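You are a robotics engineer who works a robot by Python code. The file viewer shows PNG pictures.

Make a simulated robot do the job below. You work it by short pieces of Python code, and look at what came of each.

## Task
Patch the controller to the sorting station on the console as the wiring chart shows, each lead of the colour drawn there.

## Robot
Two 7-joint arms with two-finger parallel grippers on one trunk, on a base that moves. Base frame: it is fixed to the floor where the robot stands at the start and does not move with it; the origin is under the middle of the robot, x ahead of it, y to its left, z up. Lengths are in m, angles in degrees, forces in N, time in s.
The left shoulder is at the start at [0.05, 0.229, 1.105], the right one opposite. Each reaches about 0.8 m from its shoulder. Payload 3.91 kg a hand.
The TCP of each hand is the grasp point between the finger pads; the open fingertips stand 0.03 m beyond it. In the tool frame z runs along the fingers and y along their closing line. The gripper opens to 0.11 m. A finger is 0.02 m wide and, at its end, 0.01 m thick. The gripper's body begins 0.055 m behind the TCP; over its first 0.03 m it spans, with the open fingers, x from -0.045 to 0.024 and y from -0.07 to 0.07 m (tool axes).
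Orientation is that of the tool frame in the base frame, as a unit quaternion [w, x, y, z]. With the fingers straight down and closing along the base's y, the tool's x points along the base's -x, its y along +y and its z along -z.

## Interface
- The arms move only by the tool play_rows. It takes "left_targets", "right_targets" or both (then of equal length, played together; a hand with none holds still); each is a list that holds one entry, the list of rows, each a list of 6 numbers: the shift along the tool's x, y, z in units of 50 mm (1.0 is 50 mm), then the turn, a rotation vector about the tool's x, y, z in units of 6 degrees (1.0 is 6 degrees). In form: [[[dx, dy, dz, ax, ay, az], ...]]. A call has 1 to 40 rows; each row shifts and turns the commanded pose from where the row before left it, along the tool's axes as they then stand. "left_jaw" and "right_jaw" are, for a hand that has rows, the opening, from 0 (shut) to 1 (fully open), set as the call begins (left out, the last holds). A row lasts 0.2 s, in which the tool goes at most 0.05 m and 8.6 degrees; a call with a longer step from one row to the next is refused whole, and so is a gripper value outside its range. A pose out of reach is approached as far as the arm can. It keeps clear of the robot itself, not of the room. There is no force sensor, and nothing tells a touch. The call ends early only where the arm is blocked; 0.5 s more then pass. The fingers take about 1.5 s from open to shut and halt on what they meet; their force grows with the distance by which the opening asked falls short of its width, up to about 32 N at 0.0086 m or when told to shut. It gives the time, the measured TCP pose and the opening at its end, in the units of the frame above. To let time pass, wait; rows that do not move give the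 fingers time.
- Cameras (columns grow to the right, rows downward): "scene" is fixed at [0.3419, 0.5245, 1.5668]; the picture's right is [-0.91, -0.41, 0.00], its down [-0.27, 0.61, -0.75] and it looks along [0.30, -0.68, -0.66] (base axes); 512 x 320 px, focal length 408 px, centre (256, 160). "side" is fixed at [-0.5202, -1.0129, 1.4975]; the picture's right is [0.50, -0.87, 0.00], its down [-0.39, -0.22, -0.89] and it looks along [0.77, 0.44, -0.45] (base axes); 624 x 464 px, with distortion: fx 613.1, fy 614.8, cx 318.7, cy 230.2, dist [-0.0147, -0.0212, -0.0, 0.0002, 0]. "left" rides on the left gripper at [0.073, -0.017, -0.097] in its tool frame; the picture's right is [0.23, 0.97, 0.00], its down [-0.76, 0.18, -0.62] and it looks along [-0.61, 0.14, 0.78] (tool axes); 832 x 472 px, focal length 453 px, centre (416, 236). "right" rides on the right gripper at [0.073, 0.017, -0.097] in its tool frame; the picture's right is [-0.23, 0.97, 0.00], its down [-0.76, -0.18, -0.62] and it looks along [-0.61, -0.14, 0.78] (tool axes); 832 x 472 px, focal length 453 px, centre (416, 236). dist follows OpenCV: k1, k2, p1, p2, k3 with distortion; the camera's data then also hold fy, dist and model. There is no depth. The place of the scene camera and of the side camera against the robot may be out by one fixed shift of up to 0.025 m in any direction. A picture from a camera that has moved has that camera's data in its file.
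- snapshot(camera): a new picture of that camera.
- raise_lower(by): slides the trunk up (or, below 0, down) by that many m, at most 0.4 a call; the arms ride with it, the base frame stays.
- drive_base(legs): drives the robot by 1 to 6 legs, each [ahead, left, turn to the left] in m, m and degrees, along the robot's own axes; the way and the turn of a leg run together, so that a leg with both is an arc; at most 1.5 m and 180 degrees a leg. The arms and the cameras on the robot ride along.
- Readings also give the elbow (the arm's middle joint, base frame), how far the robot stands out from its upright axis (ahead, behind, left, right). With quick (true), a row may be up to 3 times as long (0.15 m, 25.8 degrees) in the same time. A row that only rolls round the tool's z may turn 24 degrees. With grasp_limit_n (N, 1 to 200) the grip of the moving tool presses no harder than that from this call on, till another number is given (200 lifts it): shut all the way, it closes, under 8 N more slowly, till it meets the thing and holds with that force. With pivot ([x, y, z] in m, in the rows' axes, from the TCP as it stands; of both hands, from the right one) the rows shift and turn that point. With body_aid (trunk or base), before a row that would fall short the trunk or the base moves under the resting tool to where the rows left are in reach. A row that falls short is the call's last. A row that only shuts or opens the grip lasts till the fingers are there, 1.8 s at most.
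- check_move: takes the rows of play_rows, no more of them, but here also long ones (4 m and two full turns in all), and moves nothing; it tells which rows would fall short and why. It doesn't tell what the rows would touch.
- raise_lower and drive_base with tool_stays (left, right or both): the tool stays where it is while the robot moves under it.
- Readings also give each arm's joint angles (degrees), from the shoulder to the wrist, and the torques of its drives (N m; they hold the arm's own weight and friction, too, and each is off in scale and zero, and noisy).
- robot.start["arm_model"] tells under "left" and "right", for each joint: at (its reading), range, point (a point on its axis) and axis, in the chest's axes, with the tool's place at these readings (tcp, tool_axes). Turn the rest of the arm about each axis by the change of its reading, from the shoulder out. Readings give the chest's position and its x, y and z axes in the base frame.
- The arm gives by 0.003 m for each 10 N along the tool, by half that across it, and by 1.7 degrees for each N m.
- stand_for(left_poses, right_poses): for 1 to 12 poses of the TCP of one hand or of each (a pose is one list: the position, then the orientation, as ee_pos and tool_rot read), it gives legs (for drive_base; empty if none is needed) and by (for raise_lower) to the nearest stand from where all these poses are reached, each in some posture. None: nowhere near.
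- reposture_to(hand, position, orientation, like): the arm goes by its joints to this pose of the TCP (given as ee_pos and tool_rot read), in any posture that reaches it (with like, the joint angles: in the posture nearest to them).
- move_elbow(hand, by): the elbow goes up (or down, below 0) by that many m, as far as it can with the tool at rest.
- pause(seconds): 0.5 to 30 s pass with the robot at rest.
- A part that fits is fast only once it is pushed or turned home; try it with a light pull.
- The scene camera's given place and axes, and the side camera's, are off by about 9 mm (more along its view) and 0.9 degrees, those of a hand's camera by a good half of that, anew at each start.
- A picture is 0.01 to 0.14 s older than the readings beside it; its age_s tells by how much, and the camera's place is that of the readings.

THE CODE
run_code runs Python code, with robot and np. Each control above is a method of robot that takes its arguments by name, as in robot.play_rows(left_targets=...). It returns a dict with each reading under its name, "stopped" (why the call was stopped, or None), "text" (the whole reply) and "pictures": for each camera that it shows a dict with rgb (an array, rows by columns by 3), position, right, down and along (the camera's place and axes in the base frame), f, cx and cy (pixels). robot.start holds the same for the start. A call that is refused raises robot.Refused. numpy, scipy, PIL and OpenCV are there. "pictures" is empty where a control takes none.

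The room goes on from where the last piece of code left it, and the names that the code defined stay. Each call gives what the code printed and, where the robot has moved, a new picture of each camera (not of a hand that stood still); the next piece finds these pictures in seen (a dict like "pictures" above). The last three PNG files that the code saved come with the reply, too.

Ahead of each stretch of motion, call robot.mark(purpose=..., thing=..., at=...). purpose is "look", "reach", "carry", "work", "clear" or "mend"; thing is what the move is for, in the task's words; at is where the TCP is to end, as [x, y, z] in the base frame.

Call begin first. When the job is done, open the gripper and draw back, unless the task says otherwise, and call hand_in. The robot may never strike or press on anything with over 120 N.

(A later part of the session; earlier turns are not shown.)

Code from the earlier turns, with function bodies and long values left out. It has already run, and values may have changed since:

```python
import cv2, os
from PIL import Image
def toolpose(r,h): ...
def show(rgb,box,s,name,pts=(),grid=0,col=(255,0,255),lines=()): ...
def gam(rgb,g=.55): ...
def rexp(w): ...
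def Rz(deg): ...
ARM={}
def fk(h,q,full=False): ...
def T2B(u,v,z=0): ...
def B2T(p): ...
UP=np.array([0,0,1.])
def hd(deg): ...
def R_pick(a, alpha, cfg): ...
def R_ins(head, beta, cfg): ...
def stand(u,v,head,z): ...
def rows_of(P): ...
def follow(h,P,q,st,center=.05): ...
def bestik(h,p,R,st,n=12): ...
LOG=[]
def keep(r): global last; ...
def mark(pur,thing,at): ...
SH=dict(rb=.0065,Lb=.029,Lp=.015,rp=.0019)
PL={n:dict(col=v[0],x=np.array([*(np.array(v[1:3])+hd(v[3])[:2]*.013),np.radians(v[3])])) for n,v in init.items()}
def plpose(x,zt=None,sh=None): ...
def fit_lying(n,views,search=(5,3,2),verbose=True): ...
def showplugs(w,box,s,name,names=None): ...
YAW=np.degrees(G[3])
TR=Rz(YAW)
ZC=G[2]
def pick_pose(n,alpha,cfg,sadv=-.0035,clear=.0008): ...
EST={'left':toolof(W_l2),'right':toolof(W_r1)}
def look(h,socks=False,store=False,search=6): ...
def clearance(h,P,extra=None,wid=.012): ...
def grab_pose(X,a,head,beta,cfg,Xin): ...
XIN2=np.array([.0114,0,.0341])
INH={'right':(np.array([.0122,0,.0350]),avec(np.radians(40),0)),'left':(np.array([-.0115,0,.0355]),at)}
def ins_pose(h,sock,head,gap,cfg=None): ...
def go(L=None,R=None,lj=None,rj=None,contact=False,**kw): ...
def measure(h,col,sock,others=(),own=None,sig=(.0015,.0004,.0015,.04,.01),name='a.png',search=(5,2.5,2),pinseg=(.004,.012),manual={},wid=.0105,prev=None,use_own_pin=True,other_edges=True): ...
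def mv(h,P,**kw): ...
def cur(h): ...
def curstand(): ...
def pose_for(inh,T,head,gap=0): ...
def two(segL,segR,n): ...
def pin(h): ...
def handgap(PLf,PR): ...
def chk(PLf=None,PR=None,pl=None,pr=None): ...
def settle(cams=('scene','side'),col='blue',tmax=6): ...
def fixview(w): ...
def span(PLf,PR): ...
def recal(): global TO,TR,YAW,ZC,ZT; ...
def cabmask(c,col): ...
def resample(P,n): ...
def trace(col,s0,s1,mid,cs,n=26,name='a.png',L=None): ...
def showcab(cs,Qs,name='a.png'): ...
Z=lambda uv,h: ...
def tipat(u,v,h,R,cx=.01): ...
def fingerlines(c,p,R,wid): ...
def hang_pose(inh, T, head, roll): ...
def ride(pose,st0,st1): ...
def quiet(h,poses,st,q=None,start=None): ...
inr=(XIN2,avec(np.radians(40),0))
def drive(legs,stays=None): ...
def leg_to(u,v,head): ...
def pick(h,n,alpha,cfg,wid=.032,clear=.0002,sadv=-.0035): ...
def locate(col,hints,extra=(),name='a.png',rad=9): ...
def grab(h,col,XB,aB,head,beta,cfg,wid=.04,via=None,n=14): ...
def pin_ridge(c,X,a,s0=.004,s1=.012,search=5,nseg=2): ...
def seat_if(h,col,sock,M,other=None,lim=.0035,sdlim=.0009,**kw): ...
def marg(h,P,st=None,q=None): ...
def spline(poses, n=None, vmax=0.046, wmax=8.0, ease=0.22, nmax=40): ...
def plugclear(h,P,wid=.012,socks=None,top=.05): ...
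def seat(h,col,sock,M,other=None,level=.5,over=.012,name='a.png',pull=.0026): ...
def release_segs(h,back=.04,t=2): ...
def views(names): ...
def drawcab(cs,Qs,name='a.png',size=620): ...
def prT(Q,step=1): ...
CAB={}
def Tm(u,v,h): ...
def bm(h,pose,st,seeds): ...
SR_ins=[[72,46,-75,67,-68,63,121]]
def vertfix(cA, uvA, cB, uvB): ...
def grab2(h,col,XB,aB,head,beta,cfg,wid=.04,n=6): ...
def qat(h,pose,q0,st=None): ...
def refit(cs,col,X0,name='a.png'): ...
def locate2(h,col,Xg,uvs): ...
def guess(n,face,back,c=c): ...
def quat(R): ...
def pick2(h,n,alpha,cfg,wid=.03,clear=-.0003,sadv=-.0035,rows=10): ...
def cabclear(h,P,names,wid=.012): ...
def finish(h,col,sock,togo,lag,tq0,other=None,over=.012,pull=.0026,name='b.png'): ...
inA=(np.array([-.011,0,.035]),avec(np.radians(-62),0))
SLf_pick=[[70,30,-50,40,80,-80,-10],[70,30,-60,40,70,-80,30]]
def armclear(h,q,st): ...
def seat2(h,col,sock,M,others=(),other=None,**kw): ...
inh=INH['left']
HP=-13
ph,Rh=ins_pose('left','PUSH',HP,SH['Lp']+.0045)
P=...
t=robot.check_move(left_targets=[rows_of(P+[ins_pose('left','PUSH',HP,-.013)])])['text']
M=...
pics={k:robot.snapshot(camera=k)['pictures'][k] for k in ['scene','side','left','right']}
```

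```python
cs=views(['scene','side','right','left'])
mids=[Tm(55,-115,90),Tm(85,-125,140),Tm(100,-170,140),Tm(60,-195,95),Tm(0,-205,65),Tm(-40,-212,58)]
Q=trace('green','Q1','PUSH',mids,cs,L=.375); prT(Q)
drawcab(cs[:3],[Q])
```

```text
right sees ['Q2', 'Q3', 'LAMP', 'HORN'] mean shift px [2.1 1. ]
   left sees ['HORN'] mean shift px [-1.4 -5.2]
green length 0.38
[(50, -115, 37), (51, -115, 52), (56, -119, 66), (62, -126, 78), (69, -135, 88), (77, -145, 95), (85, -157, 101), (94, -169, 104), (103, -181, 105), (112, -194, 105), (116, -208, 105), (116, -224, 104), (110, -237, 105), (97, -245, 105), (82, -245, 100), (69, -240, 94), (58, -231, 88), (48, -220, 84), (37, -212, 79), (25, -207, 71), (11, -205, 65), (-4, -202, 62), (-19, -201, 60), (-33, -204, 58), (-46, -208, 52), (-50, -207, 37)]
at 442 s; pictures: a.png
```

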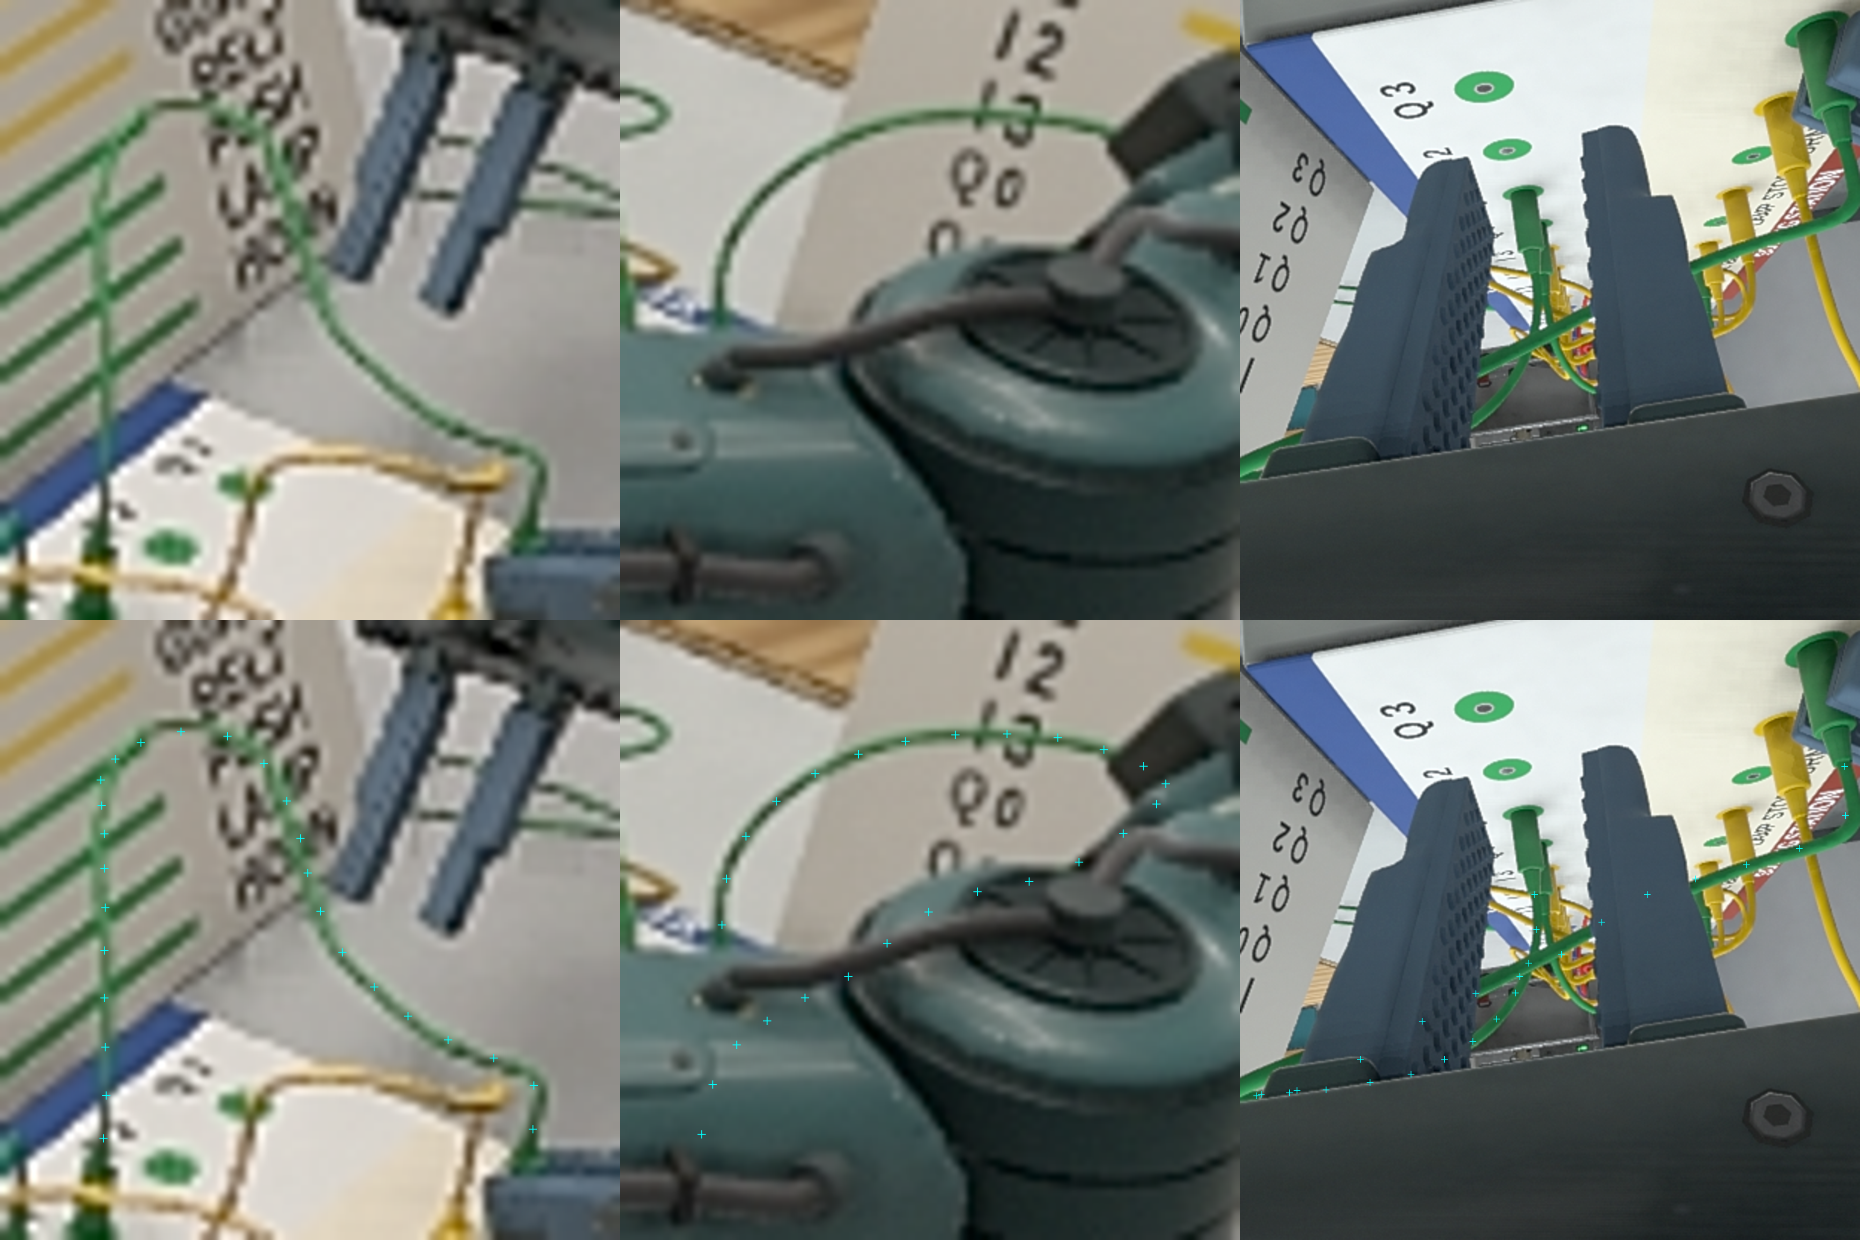

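```python
CAB['g1']=Q
ws=look('scene')
for n in ['GL2a','GL2b']:
    fit_lying(n,[ws]); X,a=plpose(PL[n]['x']); print(n,B2T(X).round(4),round(np.degrees(PL[n]['x'][2])-YAW,1))
showplugs(ws,(150,140,220,225),10,'a.png',names=['GL2a','GL2b'])
print(np.degrees(ARM['left']['lim']).round())
print(np.degrees(ARM['right']['lim']).round())
res=[]
for n in ['GL2a','GL2b']:
    pg=pick_pose(n,28,1,clear=-.0008,sadv=-.003)
    for u in(-.56,-.52,-.48,-.45):
        for v in(-.05,0,.05,.1,.15,.2):
            for hd_ in(-15,-5,5,12):
                for z in(1.107,):
                    st=stand(u,v,hd_,z); m,q=bm('left',pg,st,SLf_pick)
                    res.append((round(m,1),n,u,v,hd_,z,np.degrees(q).round().astype(int).tolist()))
res.sort(key=lambda r:-r[0])
for r in res[:14]: print(r)
for u in(-.56,-.52,-.48):
    print([r for r in res if r[2]==u][:2])
```

```text
GL2a [ 0.7554 -0.0149] 109.9 moved [ 0.1 -0.2] [(18, 0.16)]
GL2a [0.1325 0.3125 0.8062] 125.6
GL2b [0.7934 0.0002] 112.0 moved [-0.3  0.2] [(18, 0.15)]
GL2b [0.165  0.3373 0.8062] 127.7
[[ -66.  170.]
 [ -23.  147.]
 [-147.  147.]
 [   2.  144.]
 [-164.  164.]
 [-115.  115.]
 [-172.  172.]]
[[ -66.  170.]
 [ -23.  147.]
 [-147.  147.]
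 [   2.  144.]
 [-164.  164.]
 [-115.  115.]
 [-172.  172.]]
(np.float64(11.5), 'GL2b', -0.45, -0.05, -15, 1.107, [73, 39, -71, 34, 57, -103, 135])
(np.float64(10.3), 'GL2a', -0.48, -0.05, -15, 1.107, [73, 40, -74, 41, 60, -105, 139])
(np.float64(9.9), 'GL2a', -0.45, -0.05, -5, 1.107, [74, 27, -74, 37, 57, -105, 138])
(np.float64(9.2), 'GL2b', -0.45, 0, -15, 1.107, [73, 37, -73, 38, 60, -106, 142])
(np.float64(9.0), 'GL2a', -0.45, -0.05, -15, 1.107, [72, 48, -78, 57, 66, -106, 147])
(np.float64(8.4), 'GL2a', -0.48, 0, -15, 1.107, [73, 36, -75, 43, 62, -107, 145])
(np.float64(8.1), 'GL2a', -0.45, 0.15, -5, 1.107, [76, -3, -67, 16, 48, -107, 146])
(np.float64(8.0), 'GL2a', -0.45, 0, -5, 1.107, [75, 23, -75, 38, 58, -107, 143])
(np.float64(7.6), 'GL2b', -0.45, 0.2, -15, 1.107, [77, 6, -65, 15, 50, -107, 149])
(np.float64(7.5), 'GL2a', -0.45, 0, -15, 1.107, [73, 44, -80, 58, 68, -108, 153])
(np.float64(7.4), 'GL2b', -0.45, 0.05, -15, 1.107, [74, 32, -74, 39, 61, -108, 147])
(np.float64(6.8), 'GL2a', -0.48, 0.05, -15, 1.107, [74, 31, -76, 42, 62, -108, 149])
(np.float64(6.7), 'GL2a', -0.45, 0.05, -5, 1.107, [75, 17, -75, 36, 58, -108, 147])
(np.float64(6.2), 'GL2a', -0.45, 0.05, -15, 1.107, [74, 39, -81, 57, 70, -109, 158])
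[(np.float64(-50.5), 'GL2a', -0.56, 0, -15, 1.107, [80, 17, -60, 2, 36, -97, 125]), (np.float64(-51.4), 'GL2a', -0.56, 0.05, -15, 1.107, [81, 12, -61, 2, 37, -98, 129])]
[(np.float64(-10.6), 'GL2a', -0.52, 0, -15, 1.107, [79, 17, -67, 2, 46, -97, 126]), (np.float64(-11.9), 'GL2a', -0.52, 0.05, -15, 1.107, [79, 13, -68, 4, 48, -99, 131])]
[(np.float64(10.3), 'GL2a', -0.48, -0.05, -15, 1.107, [73, 40, -74, 41, 60, -105, 139]), (np.float64(8.4), 'GL2a', -0.48, 0, -15, 1.107, [73, 36, -75, 43, 62, -107, 145])]
at 442 s; pictures: a.png
```

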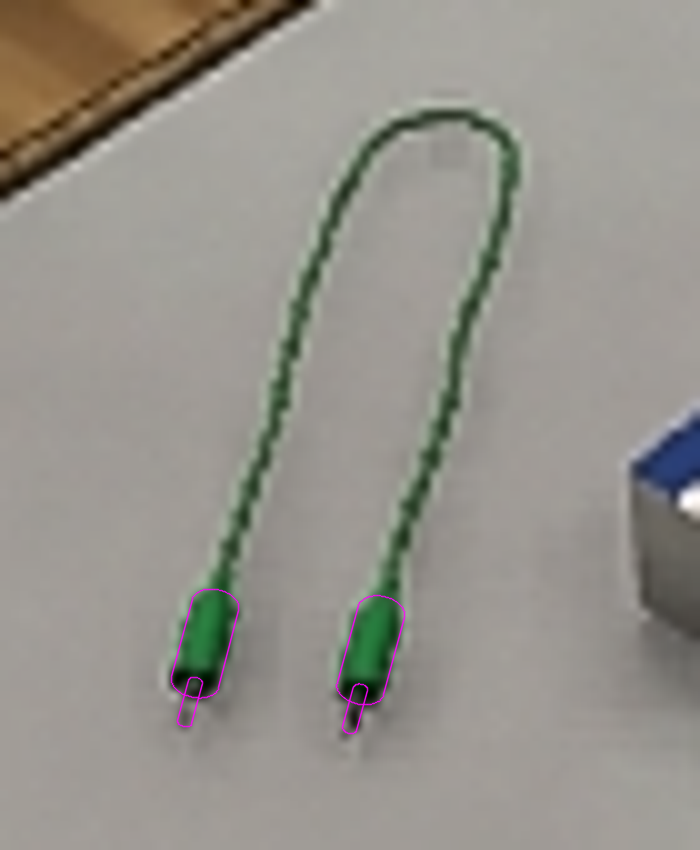

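```python
SL_pick=[[73,39,-71,34,-123,103,-45],[50,60,-50,60,-140,80,-40],[90,30,-100,50,-90,95,-40]]
SL_ins=[[66,20,-70,100,-150,60,80],[40,40,-50,110,-140,50,80],[90,20,-110,100,-150,70,100]]
pg=pick_pose('GL2a',28,1,clear=-.0008,sadv=-.003)
for st_ in [(-.46,.1,-10,1.107),(-.46,0,-10,1.15),(-.46,.1,-10,1.2),(-.48,0.05,0,1.2)]:
    st=stand(*st_); print(st_,bestik('left',*pg,st,n=20))
for hd_ in(-10,-20,-30,-38):
    pi=pose_for(inA,'LAMP',hd_)
    for st_ in [(-.57,0,8,1.107),(-.57,-.1,2,1.107),(-.57,.05,-5,1.107),(-.5,0,-5,1.107),(-.5,0,-5,1.2)]:
        st=stand(*st_); print(hd_,st_,bestik('left',*pi,st,n=10)[:3])
```

```text
(-0.46, 0.1, -10, 1.107) [(15, [85, 19, -106, 39, -91, 100, -25], np.float64(1.07)), (7, [65, -12, 41, 39, -66, -108, 117], np.float64(0.99)), (5, [85, -18, 106, 39, 54, 88, -60], np.float64(1.07))]
(-0.46, 0, -10, 1.15) [(21, [80, 28, -106, 38, -95, 94, -33], np.float64(1.09)), (17, [66, -6, 62, 38, -83, -95, 109], np.float64(1.03)), (17, [66, -6, 60, 38, 99, 95, -71], np.float64(1.03)), (17, [76, 28, -92, 38, 74, -98, 146], np.float64(1.08))]
(-0.46, 0.1, -10, 1.2) [(6, [71, -3, 96, 8, 65, 90, -45], np.float64(1.1)), (6, [68, -3, 51, 8, -70, -93, 135], np.float64(1.1)), (6, [67, 0, 7, 8, -26, -95, 137], np.float64(1.1)), (6, [71, 4, -91, 8, -108, 92, -38], np.float64(1.1)), (6, [68, 2, -34, 8, 15, -95, 139], np.float64(1.1))]
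(-0.48, 0.05, 0, 1.2) []
-10 (-0.57, 0, 8, 1.107) [(33, [66, 10, -93, 104, 4, -77, -95], np.float64(0.98)), (7, [17, -10, -45, 104, 157, 67, 28], np.float64(0.82))]
-10 (-0.57, -0.1, 2, 1.107) [(25, [29, 26, -52, 119, -6, -72, -129], np.float64(0.86)), (0, [0, -23, -13, 119, -14, -61, 167], np.float64(0.82))]
-10 (-0.57, 0.05, -5, 1.107) [(28, [52, 14, -79, 107, -6, -87, -103], np.float64(0.92)), (13, [14, -10, -40, 107, 148, 71, 32], np.float64(0.82))]
-10 (-0.5, 0, -5, 1.107) [(19, [25, 16, -63, 125, -23, -89, -123], np.float64(0.84)), (19, [0, -4, -42, 125, 145, 73, 28], np.float64(0.8)), (17, [69, 22, -102, 125, 2, -98, -81], np.float64(1.0))]
-10 (-0.5, 0, -5, 1.2) [(31, [24, 21, -71, 113, -29, -78, -108], np.float64(0.93)), (23, [-1, 6, -46, 113, 141, 62, 47], np.float64(0.89))]
-20 (-0.57, 0, 8, 1.107) [(38, [59, 16, -85, 106, 4, -66, -109], np.float64(0.95))]
-20 (-0.57, -0.1, 2, 1.107) [(24, [49, 40, -73, 120, 5, -60, -115], np.float64(0.95)), (5, [3, -18, -9, 120, 2, -66, 158], np.float64(0.82))]
-20 (-0.57, 0.05, -5, 1.107) [(34, [41, 17, -67, 110, -7, -75, -120], np.float64(0.89)), (4, [13, -7, -36, 110, 160, 66, 21], np.float64(0.81))]
-20 (-0.5, 0, -5, 1.107) [(16, [55, 30, -88, 128, -5, -85, -99], np.float64(0.95)), (5, [1, 1, -38, 128, 159, 70, 20], np.float64(0.8)), (0, [-14, -23, -26, 128, -21, -59, 170], np.float64(0.83))]
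-20 (-0.5, 0, -5, 1.2) [(28, [27, 28, -74, 116, -23, -69, -110], np.float64(0.95))]
-30 (-0.57, 0, 8, 1.107) [(38, [63, 21, -87, 106, 10, -53, -114], np.float64(0.97)), (2, [8, -21, -24, 106, 2, -62, 161], np.float64(0.83))]
-30 (-0.57, -0.1, 2, 1.107) [(25, [62, 47, -87, 119, 10, -45, -113], np.float64(1.0)), (11, [6, -12, -6, 119, 17, -71, 152], np.float64(0.81)), (4, [20, 27, -35, 119, -160, 56, 17], np.float64(0.85))]
-30 (-0.57, 0.05, -5, 1.107) [(32, [59, 27, -84, 112, 4, -64, -109], np.float64(0.96)), (1, [4, -22, -19, 112, -7, -61, 165], np.float64(0.82))]
-30 (-0.5, 0, -5, 1.107) [(14, [41, 35, -73, 130, -3, -70, -117], np.float64(0.91)), (4, [-11, -19, -20, 130, -4, -64, 159], np.float64(0.82))]
-30 (-0.5, 0, -5, 1.2) [(26, [34, 35, -80, 118, -17, -58, -109], np.float64(0.98)), (5, [-18, -18, -15, 118, 4, -46, 151], np.float64(0.91)), (1, [34, 35, -79, 118, 163, 58, 71], np.float64(0.98))]
-38 (-0.57, 0, 8, 1.107) [(39, [70, 24, -94, 105, 15, -41, -114], np.float64(1.01)), (6, [12, -17, -22, 105, 14, -66, 154], np.float64(0.82)), (5, [44, 19, -64, 105, -159, 49, 31], np.float64(0.9))]
-38 (-0.57, -0.1, 2, 1.107) [(28, [63, 49, -86, 116, 19, -33, -123], np.float64(1.01)), (18, [25, 33, -38, 116, -146, 50, 11], np.float64(0.87)), (14, [9, -9, -3, 116, 27, -74, 146], np.float64(0.81))]
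-38 (-0.57, 0.05, -5, 1.107) [(32, [76, 30, -101, 112, 8, -51, -97], np.float64(1.03)), (4, [7, -19, -16, 112, 5, -65, 157], np.float64(0.82))]
-38 (-0.5, 0, -5, 1.107) [(15, [50, 41, -80, 129, 3, -59, -116], np.float64(0.95))]
-38 (-0.5, 0, -5, 1.2) [(27, [35, 39, -78, 117, -12, -48, -114], np.float64(0.99)), (10, [-14, -13, -13, 117, 16, -51, 145], np.float64(0.9))]
at 442 s; pictures: none, as the robot has not moved
```

```python
for r in LOG[-46:]:
    print(r['clock'],'L',B2T(np.array(r['left_ee_pos'])).round(3),np.round(r['left_joint angles']).astype(int).tolist(),r['left_width'],'R',B2T(np.array(r['right_ee_pos'])).round(3),r['right_width'],B2T(np.array(r['chest position'])).round(2),round(r['robot x, y, heading'][2]-YAW))
```

```text
321.8 L [-0.062 -0.15   0.878] [72, 26, -93, 105, -148, 36, 48] 0.0107 R [ 0.031 -0.027  1.167] 0.0102 [-0.54 -0.2   1.11] 15
325.7 L [-0.15   0.021  0.966] [68, 64, -83, 137, -159, 41, 62] 0.0236 R [0.073 0.013 1.031] 0.0102 [-0.55 -0.2   1.11] 15
328.8 L [-0.15   0.02   0.966] [68, 64, -83, 137, -159, 41, 62] 0.0236 R [ 0.049 -0.045  0.903] 0.0102 [-0.55 -0.2   1.11] 15
330.2 L [-0.15   0.021  0.966] [68, 64, -83, 137, -159, 41, 62] 0.0236 R [ 0.048 -0.043  0.897] 0.0102 [-0.55 -0.2   1.11] 15
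331.5 L [-0.152  0.021  0.966] [68, 64, -83, 137, -159, 41, 62] 0.0236 R [ 0.048 -0.044  0.884] 0.0102 [-0.55 -0.2   1.11] 15
332.4 L [-0.15   0.021  0.964] [69, 64, -83, 137, -159, 41, 62] 0.0236 R [ 0.047 -0.043  0.886] 0.0102 [-0.55 -0.2   1.11] 15
335.6 L [-0.146  0.039  1.035] [82, 68, -81, 137, -137, 42, 53] 0.0236 R [ 0.028 -0.194  1.035] 0.0212 [-0.55 -0.2   1.11] 15
343.0 L [-0.056  0.298  1.035] [81, 68, -81, 137, -139, 41, 54] 0.0236 R [ 0.026 -0.189  1.034] 0.0212 [-0.5   0.14  1.12] 3
348.3 L [0.114 0.531 0.943] [71, 40, -45, 51, 80, -87, -53] 0.0236 R [ 0.026 -0.189  1.034] 0.0212 [-0.5   0.14  1.11] 3
350.7 L [0.133 0.506 0.832] [64, 32, -46, 39, 78, -76, -60] 0.0284 R [ 0.026 -0.189  1.034] 0.0212 [-0.5   0.14  1.11] 3
351.5 L [0.135 0.506 0.831] [64, 31, -46, 38, 77, -76, -61] 0.0102 R [ 0.026 -0.189  1.034] 0.0212 [-0.5   0.14  1.11] 3
359.9 L [ 0.001 -0.055  1.35 ] [116, -13, -63, 66, 49, -68, -102] 0.0102 R [ 0.026 -0.189  1.034] 0.0212 [-0.5   0.14  1.11] 3
363.4 L [ 0.002 -0.058  1.348] [111, -8, -59, 58, 57, -57, -122] 0.0102 R [ 0.027 -0.193  1.033] 0.0212 [-0.58  0.04  1.11] 9
366.0 L [ 0.001 -0.058  1.348] [111, -8, -60, 58, 57, -57, -122] 0.0102 R [ 0.05  -0.08   1.022] 0.0403 [-0.58  0.04  1.11] 9
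367.5 L [ 0.001 -0.058  1.348] [111, -8, -60, 58, 57, -57, -122] 0.0102 R [ 0.061 -0.029  1.02 ] 0.0403 [-0.58  0.04  1.11] 9
368.4 L [ 0.001 -0.058  1.348] [111, -8, -60, 58, 57, -57, -122] 0.0102 R [ 0.061 -0.03   1.02 ] 0.0103 [-0.58  0.04  1.11] 9
373.1 L [0.037 0.068 1.154] [90, 16, -70, 85, 48, -54, -125] 0.0102 R [ 0.048 -0.081  0.903] 0.0103 [-0.58  0.04  1.11] 9
374.4 L [0.036 0.069 1.154] [90, 16, -70, 85, 48, -54, -125] 0.0102 R [ 0.049 -0.08   0.894] 0.0103 [-0.58  0.04  1.11] 9
375.8 L [0.036 0.068 1.156] [90, 16, -70, 85, 48, -53, -124] 0.0102 R [ 0.049 -0.08   0.883] 0.0103 [-0.58  0.04  1.11] 9
376.7 L [0.036 0.07  1.153] [90, 16, -70, 85, 48, -54, -125] 0.0102 R [ 0.049 -0.08   0.883] 0.0103 [-0.58  0.04  1.11] 9
381.5 L [-0.114  0.055  0.906] [69, 15, -94, 113, 6, -85, -93] 0.0109 R [ 0.049 -0.08   0.883] 0.0103 [-0.58  0.04  1.11] 9
385.4 L [-0.075  0.072  0.894] [68, 16, -93, 107, 5, -78, -92] 0.0109 R [ 0.049 -0.08   0.883] 0.0103 [-0.58  0.04  1.11] 9
386.6 L [-0.075  0.071  0.889] [68, 16, -93, 106, 4, -78, -92] 0.0109 R [ 0.049 -0.08   0.883] 0.0103 [-0.58  0.04  1.11] 9
388.2 L [-0.076  0.072  0.886] [68, 16, -93, 106, 4, -78, -92] 0.0109 R [ 0.049 -0.08   0.883] 0.0103 [-0.58  0.04  1.11] 9
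389.6 L [-0.076  0.071  0.875] [66, 16, -94, 105, 1, -77, -90] 0.0109 R [ 0.048 -0.08   0.883] 0.0103 [-0.58  0.04  1.11] 9
390.4 L [-0.075  0.072  0.876] [67, 16, -94, 105, 3, -77, -92] 0.0109 R [ 0.049 -0.08   0.883] 0.0103 [-0.58  0.04  1.11] 9
397.2 L [-0.036  0.436  0.948] [78, 31, -49, 38, 84, -104, -93] 0.0196 R [ 0.032 -0.239  1.034] 0.0214 [-0.58  0.04  1.11] 9
401.4 L [0.206 0.205 0.948] [77, 32, -49, 38, 84, -104, -92] 0.0196 R [ 0.03  -0.238  1.035] 0.0214 [-0.46  0.07  1.11] -16
403.6 L [0.196 0.176 0.831] [66, 28, -48, 38, 81, -94, -96] 0.0276 R [ 0.03  -0.238  1.035] 0.0214 [-0.46  0.07  1.11] -16
404.3 L [0.196 0.172 0.831] [66, 28, -47, 38, 81, -94, -95] 0.0105 R [ 0.03  -0.238  1.035] 0.0214 [-0.46  0.07  1.11] -16
412.1 L [-0.002 -0.129  1.353] [113, 7, -60, 90, 45, -87, -96] 0.0105 R [ 0.03  -0.238  1.034] 0.0214 [-0.46  0.07  1.11] -16
417.0 L [-0.002 -0.129  1.353] [106, 12, -54, 81, 58, -66, -120] 0.0105 R [ 0.031 -0.236  1.035] 0.0214 [-0.56 -0.1   1.11] 2
419.1 L [-0.001 -0.129  1.352] [106, 12, -54, 81, 58, -66, -120] 0.0105 R [ 0.038 -0.163  1.025] 0.0402 [-0.56 -0.1   1.11] 2
420.7 L [-0.001 -0.129  1.352] [106, 12, -54, 81, 58, -66, -120] 0.0105 R [ 0.046 -0.111  1.024] 0.0402 [-0.56 -0.1   1.11] 2
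421.4 L [-0.001 -0.129  1.352] [106, 12, -54, 81, 58, -66, -120] 0.0105 R [ 0.046 -0.111  1.023] 0.0103 [-0.56 -0.1   1.11] 2
424.5 L [ 0.041 -0.     1.169] [86, 35, -60, 99, 55, -59, -132] 0.0105 R [ 0.047 -0.125  0.9  ] 0.0103 [-0.56 -0.1   1.11] 2
425.2 L [ 0.041 -0.     1.169] [86, 35, -60, 98, 55, -59, -132] 0.0105 R [ 0.05  -0.126  0.901] 0.0103 [-0.56 -0.1   1.11] 2
426.6 L [ 0.041 -0.     1.169] [86, 35, -60, 99, 55, -59, -132] 0.0105 R [ 0.049 -0.126  0.894] 0.0103 [-0.56 -0.1   1.11] 2
428.1 L [ 0.04 -0.    1.17] [86, 35, -60, 99, 55, -59, -132] 0.0105 R [ 0.049 -0.125  0.881] 0.0103 [-0.56 -0.1   1.11] 2
428.9 L [0.041 0.    1.169] [86, 35, -60, 99, 55, -59, -132] 0.0105 R [ 0.049 -0.124  0.882] 0.0103 [-0.56 -0.1   1.11] 2
432.6 L [0.041 0.011 1.051] [76, 38, -67, 104, 40, -58, -127] 0.0105 R [ 0.037 -0.28   0.929] 0.0214 [-0.56 -0.1   1.11] 2
437.3 L [-0.076 -0.203  0.896] [68, 3, -92, 100, 6, -83, -95] 0.0105 R [ 0.037 -0.28   0.928] 0.0214 [-0.56 -0.1   1.11] 2
438.1 L [-0.076 -0.201  0.893] [67, 3, -92, 100, 5, -82, -94] 0.0105 R [ 0.037 -0.278  0.928] 0.0214 [-0.56 -0.1   1.11] 2
439.5 L [-0.075 -0.199  0.886] [67, 3, -93, 99, 4, -82, -93] 0.0105 R [ 0.037 -0.278  0.928] 0.0214 [-0.56 -0.1   1.11] 2
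440.9 L [-0.076 -0.201  0.875] [65, 3, -95, 98, 0, -81, -91] 0.0105 R [ 0.035 -0.278  0.929] 0.0214 [-0.56 -0.1   1.11] 2
441.7 L [-0.074 -0.201  0.875] [66, 3, -94, 98, 2, -81, -92] 0.0105 R [ 0.038 -0.279  0.928] 0.0214 [-0.56 -0.1   1.11] 2
at 442 s; pictures: none, as the robot has not moved
```

```python
for r in LOG:
    p,R=toolpose(r,'left'); T=B2T(p)
    if abs(T[0]+.07)<.025 and T[2]<.885 and r['left_width']<.012:
        zT=TR.T@R[:,2]
        print(r['clock'],'L',T.round(3),'head %.0f pitch %.0f'%(np.degrees(np.arctan2(zT[1],zT[0])),np.degrees(np.arcsin(zT[2]))),np.round(r['left_joint angles']).astype(int).tolist(),B2T(np.array(r['chest position'])).round(2),round(r['robot x, y, heading'][2]-YAW),r['left_elbow'][2])
for hd_ in(-10,-20,-25,-30,-35,-42):
    INH_=INH['left']; P=[pose_for(inA,'LAMP',hd_)]; P2=[pose_for(inA,'HORN',hd_)]
    print(hd_,plugclear('left',P,wid=.02),cabclear('left',P,['y0','y1','y3'],wid=.02),'|',plugclear('left',P2,wid=.02),cabclear('left',P2+[pose_for(inA,'HORN',hd_,.02)],['y1','y3'],wid=.02))
```

```text
15.1 L [-0.084  0.372  0.832] head 145 pitch -62 [82, -13, -113, 12, -83, 103, -26] [-0.6   0.12  1.11] 16 1.0577
49.5 L [-0.072  0.174  0.876] head -30 pitch -26 [62, 20, -83, 98, -162, 39, 53] [-0.6   0.12  1.11] 16 0.9647
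50.3 L [-0.072  0.174  0.877] head -30 pitch -27 [62, 20, -83, 98, -161, 40, 52] [-0.6   0.12  1.11] 16 0.9712
81.3 L [-0.065  0.217  0.88 ] head -35 pitch -30 [67, 26, -85, 96, -143, 32, 38] [-0.6   0.12  1.11] 16 0.994
82.1 L [-0.064  0.217  0.88 ] head -35 pitch -31 [68, 26, -86, 96, -142, 33, 37] [-0.6   0.12  1.11] 16 0.9983
83.0 L [-0.065  0.217  0.88 ] head -35 pitch -30 [67, 26, -85, 96, -143, 32, 37] [-0.6   0.12  1.11] 16 0.9945
84.0 L [-0.063  0.216  0.878] head -35 pitch -31 [69, 26, -86, 96, -141, 33, 38] [-0.6   0.12  1.1 ] 16 1.0034
111.8 L [-0.067  0.169  0.882] head -21 pitch -32 [66, 15, -85, 97, -162, 53, 62] [-0.6   0.12  1.11] 15 0.9834
116.5 L [-0.067  0.169  0.878] head -20 pitch -31 [65, 15, -86, 97, -164, 53, 62] [-0.6   0.12  1.11] 15 0.979
117.2 L [-0.067  0.168  0.878] head -20 pitch -32 [66, 15, -85, 97, -162, 54, 62] [-0.6   0.12  1.11] 15 0.9859
186.1 L [-0.069  0.042  0.877] head -40 pitch -28 [79, 0, -104, 84, -160, 31, 73] [-0.6   0.12  1.11] 16 1.0434
187.2 L [-0.068  0.04   0.878] head -40 pitch -29 [82, -1, -106, 84, -157, 31, 74] [-0.59  0.12  1.11] 16 1.0577
213.2 L [-0.064 -0.056  0.878] head -41 pitch -30 [81, -19, -106, 65, -147, 30, 67] [-0.6   0.12  1.11] 16 1.0542
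214.9 L [-0.063 -0.057  0.885] head -41 pitch -32 [83, -19, -107, 65, -143, 31, 66] [-0.59  0.12  1.11] 16 1.0649
219.7 L [-0.063 -0.056  0.878] head -41 pitch -30 [80, -19, -106, 65, -148, 30, 67] [-0.6   0.12  1.11] 16 1.0531
220.5 L [-0.063 -0.056  0.879] head -41 pitch -31 [82, -19, -107, 65, -146, 30, 67] [-0.59  0.12  1.11] 16 1.0589
281.2 L [-0.071  0.134  0.878] head -43 pitch -26 [69, 20, -92, 97, -158, 29, 53] [-0.59  0.13  1.11] 12 1.0031
282.0 L [-0.07   0.134  0.879] head -42 pitch -27 [70, 20, -93, 97, -155, 30, 53] [-0.58  0.13  1.11] 12 1.0071
320.9 L [-0.062 -0.15   0.878] head -40 pitch -32 [71, 26, -93, 105, -150, 35, 49] [-0.55 -0.2   1.11] 15 1.0141
321.8 L [-0.062 -0.15   0.878] head -40 pitch -32 [72, 26, -93, 105, -148, 36, 48] [-0.54 -0.2   1.11] 15 1.02
389.6 L [-0.076  0.071  0.875] head -4 pitch -26 [66, 16, -94, 105, 1, -77, -90] [-0.58  0.04  1.11] 9 0.9905
390.4 L [-0.075  0.072  0.876] head -4 pitch -28 [67, 16, -94, 105, 3, -77, -92] [-0.58  0.04  1.11] 9 0.9895
440.9 L [-0.076 -0.201  0.875] head -13 pitch -25 [65, 3, -95, 98, 0, -81, -91] [-0.56 -0.1   1.11] 2 0.977
441.7 L [-0.074 -0.201  0.875] head -13 pitch -27 [66, 3, -94, 98, 2, -81, -92] [-0.56 -0.1   1.11] 2 0.9816
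-10 {'START': 13.3, 'STOP': 19.4} {'y0': (20, 0), 'y1': (29, 0), 'y3': (33, 0)} | {'STOP': 13.3, 'GUARD': 19.4} {'y1': (20, 0), 'y3': (6, 0)}
-20 {'START': 10.3, 'STOP': 19.4} {'y0': (17, 0), 'y1': (30, 0), 'y3': (38, 0)} | {'STOP': 10.3, 'GUARD': 19.4} {'y1': (16, 1), 'y3': (8, 0)}
-25 {'START': 9.2, 'BELT': 30.0, 'STOP': 19.8} {'y0': (17, 0), 'y1': (30, 0), 'y3': (41, 0)} | {'STOP': 9.2, 'GUARD': 19.8} {'y1': (15, 1), 'y3': (10, 0)}
-30 {'START': 6.8, 'BELT': 24.3, 'STOP': 20.5} {'y0': (17, 0), 'y1': (31, 0), 'y3': (43, 0)} | {'STOP': 6.8, 'GUARD': 20.5} {'y1': (13, 1), 'y3': (13, 0)}
-35 {'START': 5.1, 'BELT': 19.9, 'STOP': 21.4} {'y0': (17, 0), 'y1': (32, 0), 'y3': (45, 0)} | {'STOP': 5.1, 'GUARD': 21.4} {'y1': (12, 1), 'y3': (15, 0)}
-42 {'START': 4.3, 'METAL': 26.7, 'BELT': 17.3, 'STOP': 23.0} {'y0': (11, 0), 'y1': (33, 0), 'y3': (44, 0)} | {'START': 26.7, 'STOP': 4.3, 'GUARD': 23.0} {'y1': (11, 1), 'y3': (17, 0)}
at 442 s; pictures: none, as the robot has not moved
```

```python
SL_pick=[[85,19,-106,39,-91,100,-25]]; SL_ins=[[67,26,-85,96,-143,32,38]]
print('tops',{k:(round((v[:,2].max()-ZC)*1e3)) for k,v in CAB.items()})
pregrab=grab_pose(T2B(.05,-.161,.99),-UP,80,39,2,XIN2); pregrab=(pregrab[0]-pregrab[1][:,2]*.02-hd(80+YAW)*.10,pregrab[1]); print(B2T(pregrab[0]))
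res=[]
for n in ['GL2a','GL2b']:
    pg=pick_pose(n,28,1,clear=-.0008,sadv=-.003); pre=(pg[0]+UP*.10,pg[1])
    for u in(-.5,-.48,-.46):
        for v in(-.1,-.05,0,.05,.1):
            for hd_ in(-15,-8,0,8):
                for z in(1.107,1.15):
                    st=stand(u,v,hd_,z); m,q=bm('left',pg,st,SL_pick); m2,q2=bm('left',pre,st,SL_pick)
                    if m<8: continue
                    mr,qr=bm('right',pregrab,st,SR_ins)
                    res.append((round(m,1),round(m2,1),round(mr,1),n,u,v,hd_,z,np.degrees(q).round().astype(int).tolist(),armclear('left',q,st)))
res.sort(key=lambda r:-r[0])
for r in [r for r in res if r[7]<1.11][:14]: print(r)
print()
for r in [r for r in res if r[7]>1.11][:8]: print(r)
print()
res=[]
for u in(-.6,-.57,-.54):
    for v in(-.16,-.12,-.08,-.04):
        for hd_ in(5,10,16):
            st=stand(u,v,hd_,1.107)
            a=bm('left',pose_for(inA,'LAMP',-32),st,SL_ins); b=bm('left',hang_pose(inA,T2B(.022,-.196,1.335),-35,28),st,[[106,12,-54,81,-122,66,60]])
            c_=bm('right',pose_for(inr,'Q2',87),st,SR_ins); d=bm('right',pregrab,st,SR_ins)
            res.append((round(min(a[0],b[0],c_[0],d[0]),1),u,v,hd_,[round(x[0]) for x in(a,b,c_,d)],np.degrees(a[1]).round().astype(int).tolist()))
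res.sort(key=lambda r:-r[0])
for r in res[:10]: print(r)
```

```text
tops {'red': 63, 'blue': 66, 'y0': 58, 'y1': 73, 'y3': 149, 'g1': 105}
[ 0.0283 -0.2843  1.0392]
(np.float64(20.5), np.float64(11.3), np.float64(41.5), 'GL2a', -0.48, -0.1, -15, 1.107, [83, 43, -104, 36, -98, 94, -45], 0.024)
(np.float64(20.2), np.float64(11.4), np.float64(36.7), 'GL2a', -0.46, -0.1, -8, 1.107, [83, 33, -104, 33, -98, 95, -46], 0.023)
(np.float64(20.1), np.float64(10.4), np.float64(40.7), 'GL2a', -0.46, -0.1, -15, 1.107, [85, 49, -105, 48, -98, 95, -39], 0.026)
(np.float64(19.4), np.float64(10.5), np.float64(38.7), 'GL2b', -0.46, -0.05, -15, 1.107, [82, 35, -103, 25, -98, 96, -47], 0.03)
(np.float64(19.2), np.float64(10.4), np.float64(35.4), 'GL2a', -0.5, -0.05, -15, 1.107, [82, 32, -103, 24, -98, 96, -47], 0.022)
(np.float64(19.0), np.float64(9.6), np.float64(37.2), 'GL2a', -0.48, -0.05, -15, 1.107, [84, 40, -106, 41, -96, 96, -38], 0.025)
(np.float64(18.8), np.float64(9.3), np.float64(38.7), 'GL2a', -0.46, -0.05, -15, 1.107, [86, 46, -107, 52, -95, 96, -33], 0.027)
(np.float64(18.7), np.float64(10.0), np.float64(39.5), 'GL2a', -0.46, -0.05, -8, 1.107, [84, 31, -106, 38, -95, 96, -39], 0.024)
(np.float64(17.8), np.float64(8.9), np.float64(32.5), 'GL2a', -0.48, 0, -15, 1.107, [85, 36, -107, 43, -93, 97, -32], 0.026)
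(np.float64(17.7), np.float64(9.0), np.float64(34.0), 'GL2a', -0.46, 0, -15, 1.107, [87, 41, -108, 54, -93, 97, -27], 0.028)
(np.float64(17.7), np.float64(8.8), np.float64(34.0), 'GL2b', -0.46, 0, -15, 1.107, [83, 33, -104, 31, -95, 97, -39], 0.032)
(np.float64(17.6), np.float64(8.7), np.float64(30.7), 'GL2a', -0.5, 0, -15, 1.107, [83, 29, -104, 28, -95, 97, -40], 0.022)
(np.float64(17.4), np.float64(9.2), np.float64(34.8), 'GL2a', -0.46, 0, -8, 1.107, [85, 26, -107, 39, -93, 98, -33], 0.025)
(np.float64(17.2), np.float64(8.6), np.float64(33.8), 'GL2a', -0.48, 0, -8, 1.107, [82, 17, -103, 20, -98, 98, -43], 0.021)

(np.float64(24.7), np.float64(15.3), np.float64(44.3), 'GL2a', -0.48, -0.1, -15, 1.15, [77, 38, -101, 28, -99, 90, -48], 0.027)
(np.float64(24.2), np.float64(14.9), np.float64(41.8), 'GL2a', -0.46, -0.1, -15, 1.15, [78, 46, -102, 43, -99, 91, -40], 0.03)
(np.float64(22.8), np.float64(13.8), np.float64(40.1), 'GL2a', -0.48, -0.05, -15, 1.15, [78, 37, -103, 34, -97, 92, -40], 0.028)
(np.float64(22.6), np.float64(13.3), np.float64(41.6), 'GL2a', -0.46, -0.05, -15, 1.15, [80, 43, -104, 47, -97, 92, -34], 0.031)
(np.float64(22.3), np.float64(13.7), np.float64(42.8), 'GL2a', -0.46, -0.05, -8, 1.15, [78, 27, -103, 30, -98, 93, -41], 0.027)
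(np.float64(21.4), np.float64(12.3), np.float64(37.1), 'GL2a', -0.46, 0, -15, 1.15, [81, 39, -106, 49, -95, 94, -28], 0.032)
(np.float64(21.3), np.float64(12.3), np.float64(35.6), 'GL2a', -0.48, 0, -15, 1.15, [79, 33, -104, 37, -95, 94, -34], 0.029)
(np.float64(21.0), np.float64(15.4), np.float64(38.0), 'GL2a', -0.46, -0.1, -8, 1.15, [77, 28, -101, 23, -100, 91, -49], 0.026)

(np.float64(21.4), -0.6, -0.16, 10, [21, 29, 50, 40], [46, 38, -60, 105, -143, 38, 23])
(np.float64(21.3), -0.57, -0.16, 16, [21, 25, 43, 33], [47, 34, -63, 106, -143, 39, 21])
(np.float64(20.5), -0.6, -0.16, 16, [25, 20, 49, 37], [52, 31, -67, 99, -139, 36, 20])
(np.float64(19.0), -0.6, -0.16, 5, [19, 36, 39, 40], [40, 44, -54, 110, -145, 39, 25])
(np.float64(18.2), -0.57, -0.16, 10, [18, 33, 46, 36], [40, 40, -56, 112, -146, 41, 23])
(np.float64(18.2), -0.54, -0.16, 16, [18, 29, 37, 29], [41, 36, -59, 113, -146, 42, 22])
(np.float64(16.0), -0.57, -0.16, 5, [16, 39, 46, 38], [34, 45, -50, 116, -148, 42, 26])
(np.float64(15.4), -0.54, -0.16, 10, [15, 36, 40, 31], [34, 42, -52, 118, -149, 44, 24])
(np.float64(15.0), -0.6, -0.12, 10, [15, 24, 48, 38], [45, 32, -60, 105, -149, 42, 26])
(np.float64(14.8), -0.6, -0.12, 16, [18, 15, 50, 38], [51, 25, -66, 99, -146, 40, 24])
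at 442 s; pictures: none, as the robot has not moved
```

```python
stP=stand(-.475,-.07,-14,1.107); st0=curstand()
pg=pick_pose('GL2a',28,1,clear=-.0008,sadv=-.003); pre=(pg[0]+UP*.11,pg[1])
pre0=ride(pre,stP,st0); print('pre now',B2T(pre0[0]).round(3))
pl_,Rl_=EST['left']
lup=T2B(-.185,-.13,1.03); Rup=rexp(UP*np.radians(-20))@Rl_
segL=[(pl_-UP*.002,None,0,1),(pl_-UP*.002-Rl_[:,2]*.06,None,2,7),(lup,Rup,5,13)]
pregrab=(T2B(.028,-.295,1.04),pregrab[1])
segR=[(EST['right'][0]-EST['right'][1][:,2]*.02,None,0,4),(pregrab[0],pregrab[1],1,10)]
PLf,PR=two(segL,segR,13)
chk(PLf,PR); print(plugclear('left',PLf,.02),cabclear('left',PLf,['y3','g1'],.02),cabclear('right',PR,['g1'],.021))
print(marg('left',PLf),marg('right',PR))
qa=np.radians(marg('left',PLf)[2]); m,qb=bm('left',pre0,st0,SL_pick); print(m,np.degrees(qb).round())
def jpath(h,qa,qb,st,n=20):
    out=[]
    for s in np.linspace(0,1,n+1):
        p,R=fk(h,qa+(qb-qa)*s); out.append((st[0]+st[1]@p,st[1]@R))
    return out
JP=jpath('left',qa,qb,st0)
for p,R in JP[::2]:
    zT=TR.T@R[:,2]; print(B2T(p).round(3),'head %.0f pitch %.0f'%(np.degrees(np.arctan2(zT[1],zT[0])),np.degrees(np.arcsin(zT[2]))))
print(clearance('left',JP),cabclear('left',JP,['y3','y0','red','blue','y1'],.02))
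```

```text
pre now [-0.061  0.419  0.94 ]
left 13 rows {('finger', 'console'): (3.2, 1)}
right 13 rows {}
hands apart 0.073
every row is in reach
{'PUSH': 3.6, 'GUARD': 12.5} {'y3': (19, 0), 'g1': (17, 3)} {'g1': (27, 3)}
(0.0, [26, 27, 24, 17, 6], [83, 23, -82, 138, 28, -84, -102]) (0.0, [34, 33, 35, 36, 36], [93, 46, -80, 70, -61, 78, 127])
9.199591357884891 [  98.   44. -109.   47.  -94.  106.  -41.]
[-0.184 -0.133  1.031] head -34 pitch -27
[-0.129 -0.159  1.063] head -39 pitch -14
[-0.085 -0.17   1.09 ] head -45 pitch -3
[-0.052 -0.168  1.098] head -52 pitch 2
[-0.024 -0.152  1.082] head -61 pitch -0
[ 0.002 -0.116  1.042] head -66 pitch -11
[ 0.027 -0.05   0.988] head -68 pitch -28
[0.044 0.05  0.937] head -65 pitch -49
[0.039 0.176 0.906] head -60 pitch -72
[0.004 0.307 0.906] head 132 pitch -85
[-0.061  0.419  0.94 ] head 142 pitch -62
{} {'y3': (9, 10), 'y0': (11, 15), 'red': (5, 15), 'blue': (9, 16), 'y1': (16, 15)}
at 442 s; pictures: scene, side
```

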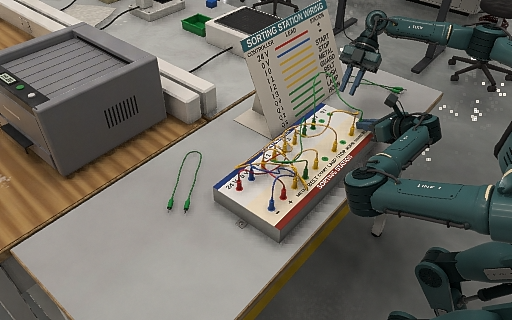

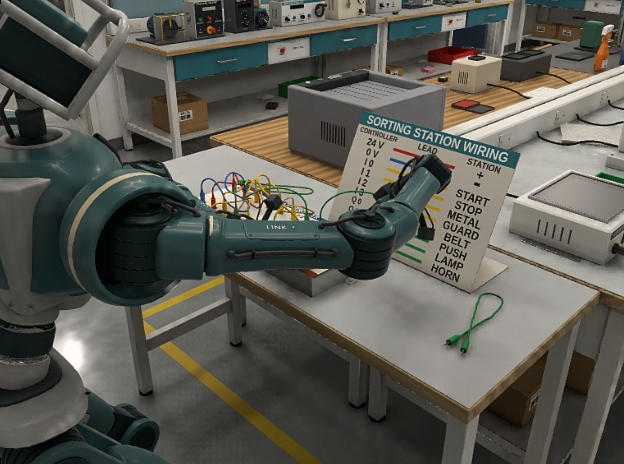

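```python
def Rtool(head,pitch): return R_ins(head,90+pitch,1)
def showJP(JP,step=2):
    for p,R in JP[::step]:
        zT=TR.T@R[:,2]; print(B2T(p).round(3),'head %.0f pitch %.0f'%(np.degrees(np.arctan2(zT[1],zT[0])),np.degrees(np.arcsin(zT[2]))))
for end,hp in [((-.04,.27,1.10),(-15,-15)),((-.05,.3,1.08),(-5,-10)),((0,.3,1.1),(-10,-10))]:
    segL=[(pl_-UP*.002,None,0,1),(pl_-UP*.002-Rl_[:,2]*.06,None,2,7),(T2B(-.15,-.19,1.09),None,5,14),(T2B(*end),Rtool(*hp),10,27)]
    PLf,PR=two(segL,segR,26)
    print(len(PLf),plugclear('left',PLf,.02),cabclear('left',PLf,['y3','g1'],.02),handgap(PLf,PR)); mm=marg('left',PLf); print(mm)
    qa=np.radians(mm[2]); JP=jpath('left',qa,qb,st0); showJP(JP,4); print(clearance('left',JP),cabclear('left',JP,['y3','y0','red','blue','y1'],.02))
```

```text
27 {'PUSH': 3.6, 'GUARD': 12.5} {'y3': (19, 0), 'g1': (17, 3)} 0.073
(0.0, [26, 27, 23, 15, 11, 16, 7, 12, 23], [91, 86, -83, 117, 61, -27, -146])
[-0.041  0.266  1.097] head -14 pitch -16
[0.015 0.257 1.144] head -23 pitch 4
[0.03  0.213 1.112] head -44 pitch -1
[0.021 0.212 1.008] head -60 pitch -30
[-0.01   0.299  0.92 ] head -79 pitch -71
[-0.061  0.419  0.94 ] head 142 pitch -62
{} {'y3': (212, 12), 'y0': (114, 13), 'red': (54, 14), 'blue': (51, 14), 'y1': (142, 13)}
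29 {'PUSH': 3.8, 'GUARD': 12.5} {'y3': (19, 0), 'g1': (15, 4)} 0.073
(0.0, [26, 27, 24, 17, 10, 14, 8, 5, 13, 21], [86, 90, -85, 122, 27, -27, -114])
[-0.053  0.29   1.076] head -6 pitch -11
[-0.003  0.254  1.093] head -24 pitch -1
[0.015 0.22  1.044] head -43 pitch -13
[0.009 0.238 0.956] head -56 pitch -41
[-0.018  0.322  0.902] head -78 pitch -77
[-0.061  0.419  0.94 ] head 142 pitch -62
{} {'y3': (214, 11), 'y0': (111, 12), 'red': (49, 13), 'blue': (44, 12), 'y1': (141, 11)}
29 {'PUSH': 3.8, 'GUARD': 12.5} {'y3': (19, 0), 'g1': (15, 4)} 0.073
(0.0, [26, 27, 24, 17, 11, 15, 11, 12, 24, 33], [91, 82, -86, 109, 46, -21, -133])
[-0.002  0.295  1.101] head -10 pitch -10
[0.036 0.264 1.129] head -24 pitch 3
[0.042 0.22  1.082] head -44 pitch -7
[0.026 0.228 0.985] head -59 pitch -37
[-0.01   0.313  0.915] head -80 pitch -74
[-0.061  0.419  0.94 ] head 142 pitch -62
{} {'y3': (218, 12), 'y0': (116, 13), 'red': (54, 14), 'blue': (52, 13), 'y1': (144, 12)}
at 442 s; pictures: none, as the robot has not moved
```

```python
segL=[(pl_-UP*.002,None,0,1),(pl_-UP*.002-Rl_[:,2]*.05,None,2,6.5),(T2B(-.115,-.19,1.10),None,5,14),(T2B(.0,-.19,1.10),None,11,20),(T2B(.0,.32,1.10),Rtool(-10,-12),11,28)]
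PLf,PR=two(segL,segR,27)
print(len(PLf),plugclear('left',PLf,.02),cabclear('left',PLf,['y3','g1'],.02),handgap(PLf,PR)); mm=marg('left',PLf); print(mm)
showJP(PLf,3)
Qf,E=follow('left',PLf,cur('left'),st0,center=.06); print([armclear('left',q,st0) for q in Qf[::3]])
if chk(PLf,PR) and cabclear('left',PLf[8:],['y3','g1'],.02)['y3'][0]>25:
    mark('clear','green plug in PUSH',PLf[-1][0])
    r=go(L=PLf,R=PR,lj=.02)
```

```text
30 {'PUSH': 3.8, 'GUARD': 12.5} {'y3': (19, 0), 'g1': (15, 4)} 0.073
(0.0001, [26, 27, 25, 20, 15, 22, 29, 26, 28, 33], [91, 82, -85, 106, 59, -21, -146])
[-0.075 -0.202  0.878] head -14 pitch -27
[-0.078 -0.201  0.878] head -14 pitch -27
[-0.114 -0.192  0.901] head -14 pitch -27
[-0.117 -0.191  0.958] head -14 pitch -27
[-0.115 -0.189  1.059] head -14 pitch -27
[-0.089 -0.155  1.1  ] head -13 pitch -26
[-0.031 -0.069  1.1  ] head -13 pitch -24
[-0.002  0.068  1.1  ] head -12 pitch -20
[-0.     0.203  1.1  ] head -11 pitch -15
[-0.     0.287  1.1  ] head -10 pitch -13
[0.072, 0.072, 0.073, 0.074, 0.116, 0.162, 0.16, 0.178, 0.167, 0.171]
left 29 rows {('finger', 'console'): (3.2, 2)}
right 29 rows {}
hands apart 0.073
every row is in reach
left t 447.9 off mm [-3.8  2.4 -2.5] deg [-0.11  0.02  0.07] w 0.0203 q [66.0, 81.8, -58.4, 106.4, 59.8, -23.6, -150.3] chest z 1.1086
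right t 447.9 off mm [ 0.4 -0.3 -0.5] deg [-0.12 -0.04  0.13] w 0.0214 q [91.3, 45.2, -77.0, 69.9, -62.9, 79.5, 127.0] chest z 1.1086
at 448 s; pictures: scene, right, left, side
```

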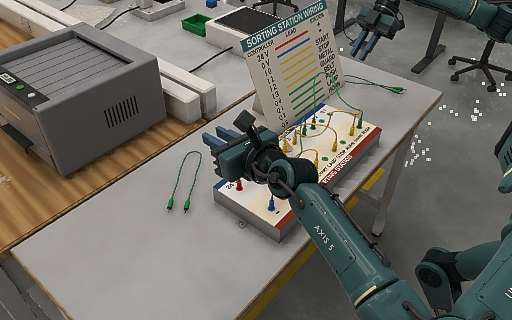

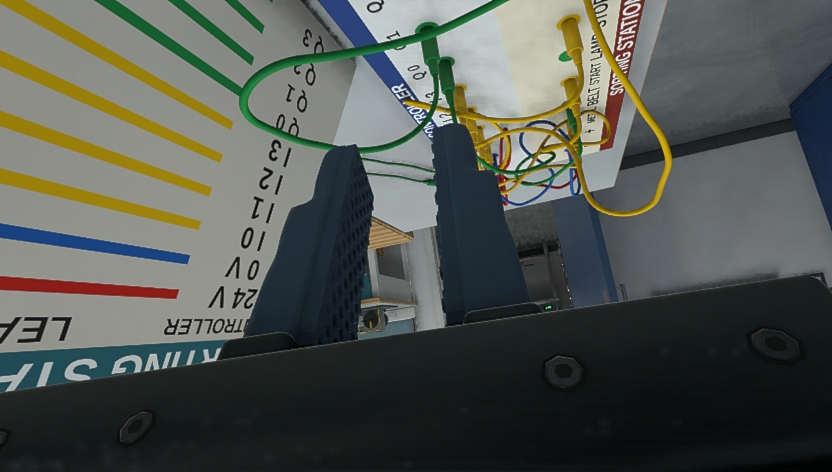

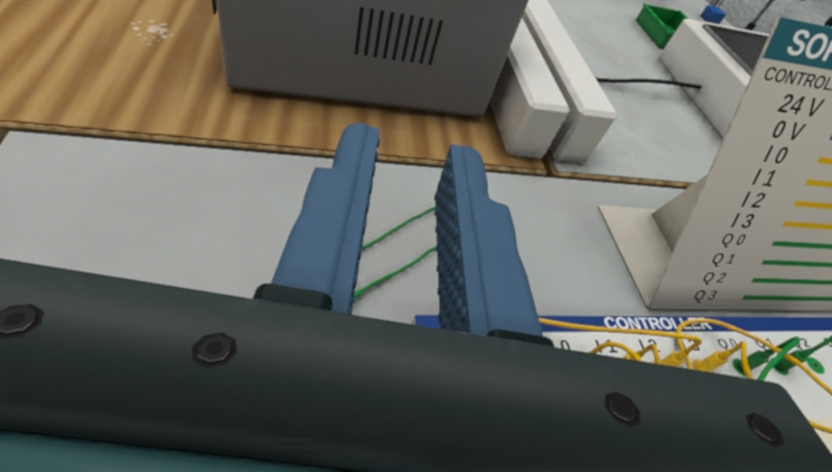

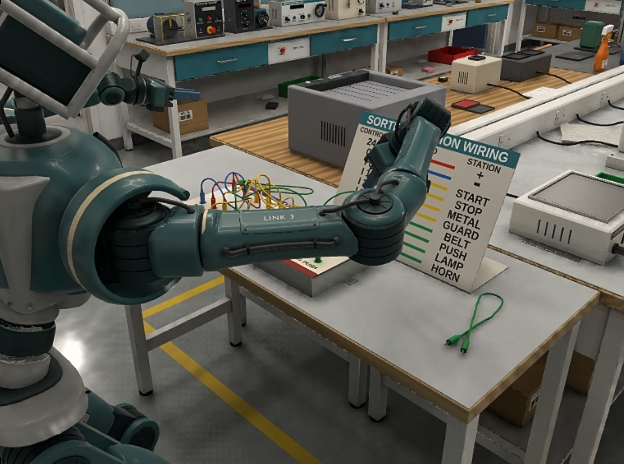

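```python
st0=curstand()
X,a=plpose(PL['GL2a']['x']); Rpre=R_pick(a,23,1)
pre=(pg[0]+UP*.12-pg[1][:,2]*0.0,Rpre); pre0=ride(pre,stP,st0); print(B2T(pre0[0]))
m,qb=bm('left',pre0,st0,SL_pick); print(m,np.degrees(qb).round())
JP=jpath('left',cur('left'),qb,st0); showJP(JP,2); print(clearance('left',JP),cabclear('left',JP,['y3','y0','red','blue','y1'],.02))
print('drive legs',leg_to(-.475,-.07,-14)); print('right stays',qat('right',EST['right'],last['right_joint angles'],stP))
print([armclear('left',qb,(st0[0]+(stP[0]-st0[0])*s,Rz(YAW+2.3-16.3*s))) for s in(0,.5,1)])
```

```text
[-0.0623  0.4195  0.9522]
10.685690772609622 [ 100.   47. -108.   50.  -93.  104.  -40.]
[-0.003  0.314  1.097] head -10 pitch -12
[0.022 0.314 1.122] head -12 pitch -1
[0.037 0.298 1.135] head -19 pitch 7
[0.044 0.27  1.131] head -29 pitch 8
[0.044 0.24  1.106] head -41 pitch 3
[0.038 0.219 1.063] head -51 pitch -9
[0.027 0.219 1.01 ] head -59 pitch -25
[0.01  0.244 0.959] head -66 pitch -44
[-0.01   0.293  0.926] head -76 pitch -65
[-0.035  0.357  0.922] head -142 pitch -83
[-0.062  0.419  0.952] head 142 pitch -67
{} {'y3': (217, 13), 'y0': (117, 13), 'red': (55, 14), 'blue': (51, 14), 'y1': (145, 13)}
drive legs [0.0824, 0.0357, -16.25]
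right stays ([97, 35, -86, 75, -55, 76, 125], 0.0, 39)
[0.17, 0.14, 0.134]
at 448 s; pictures: none, as the robot has not moved
```

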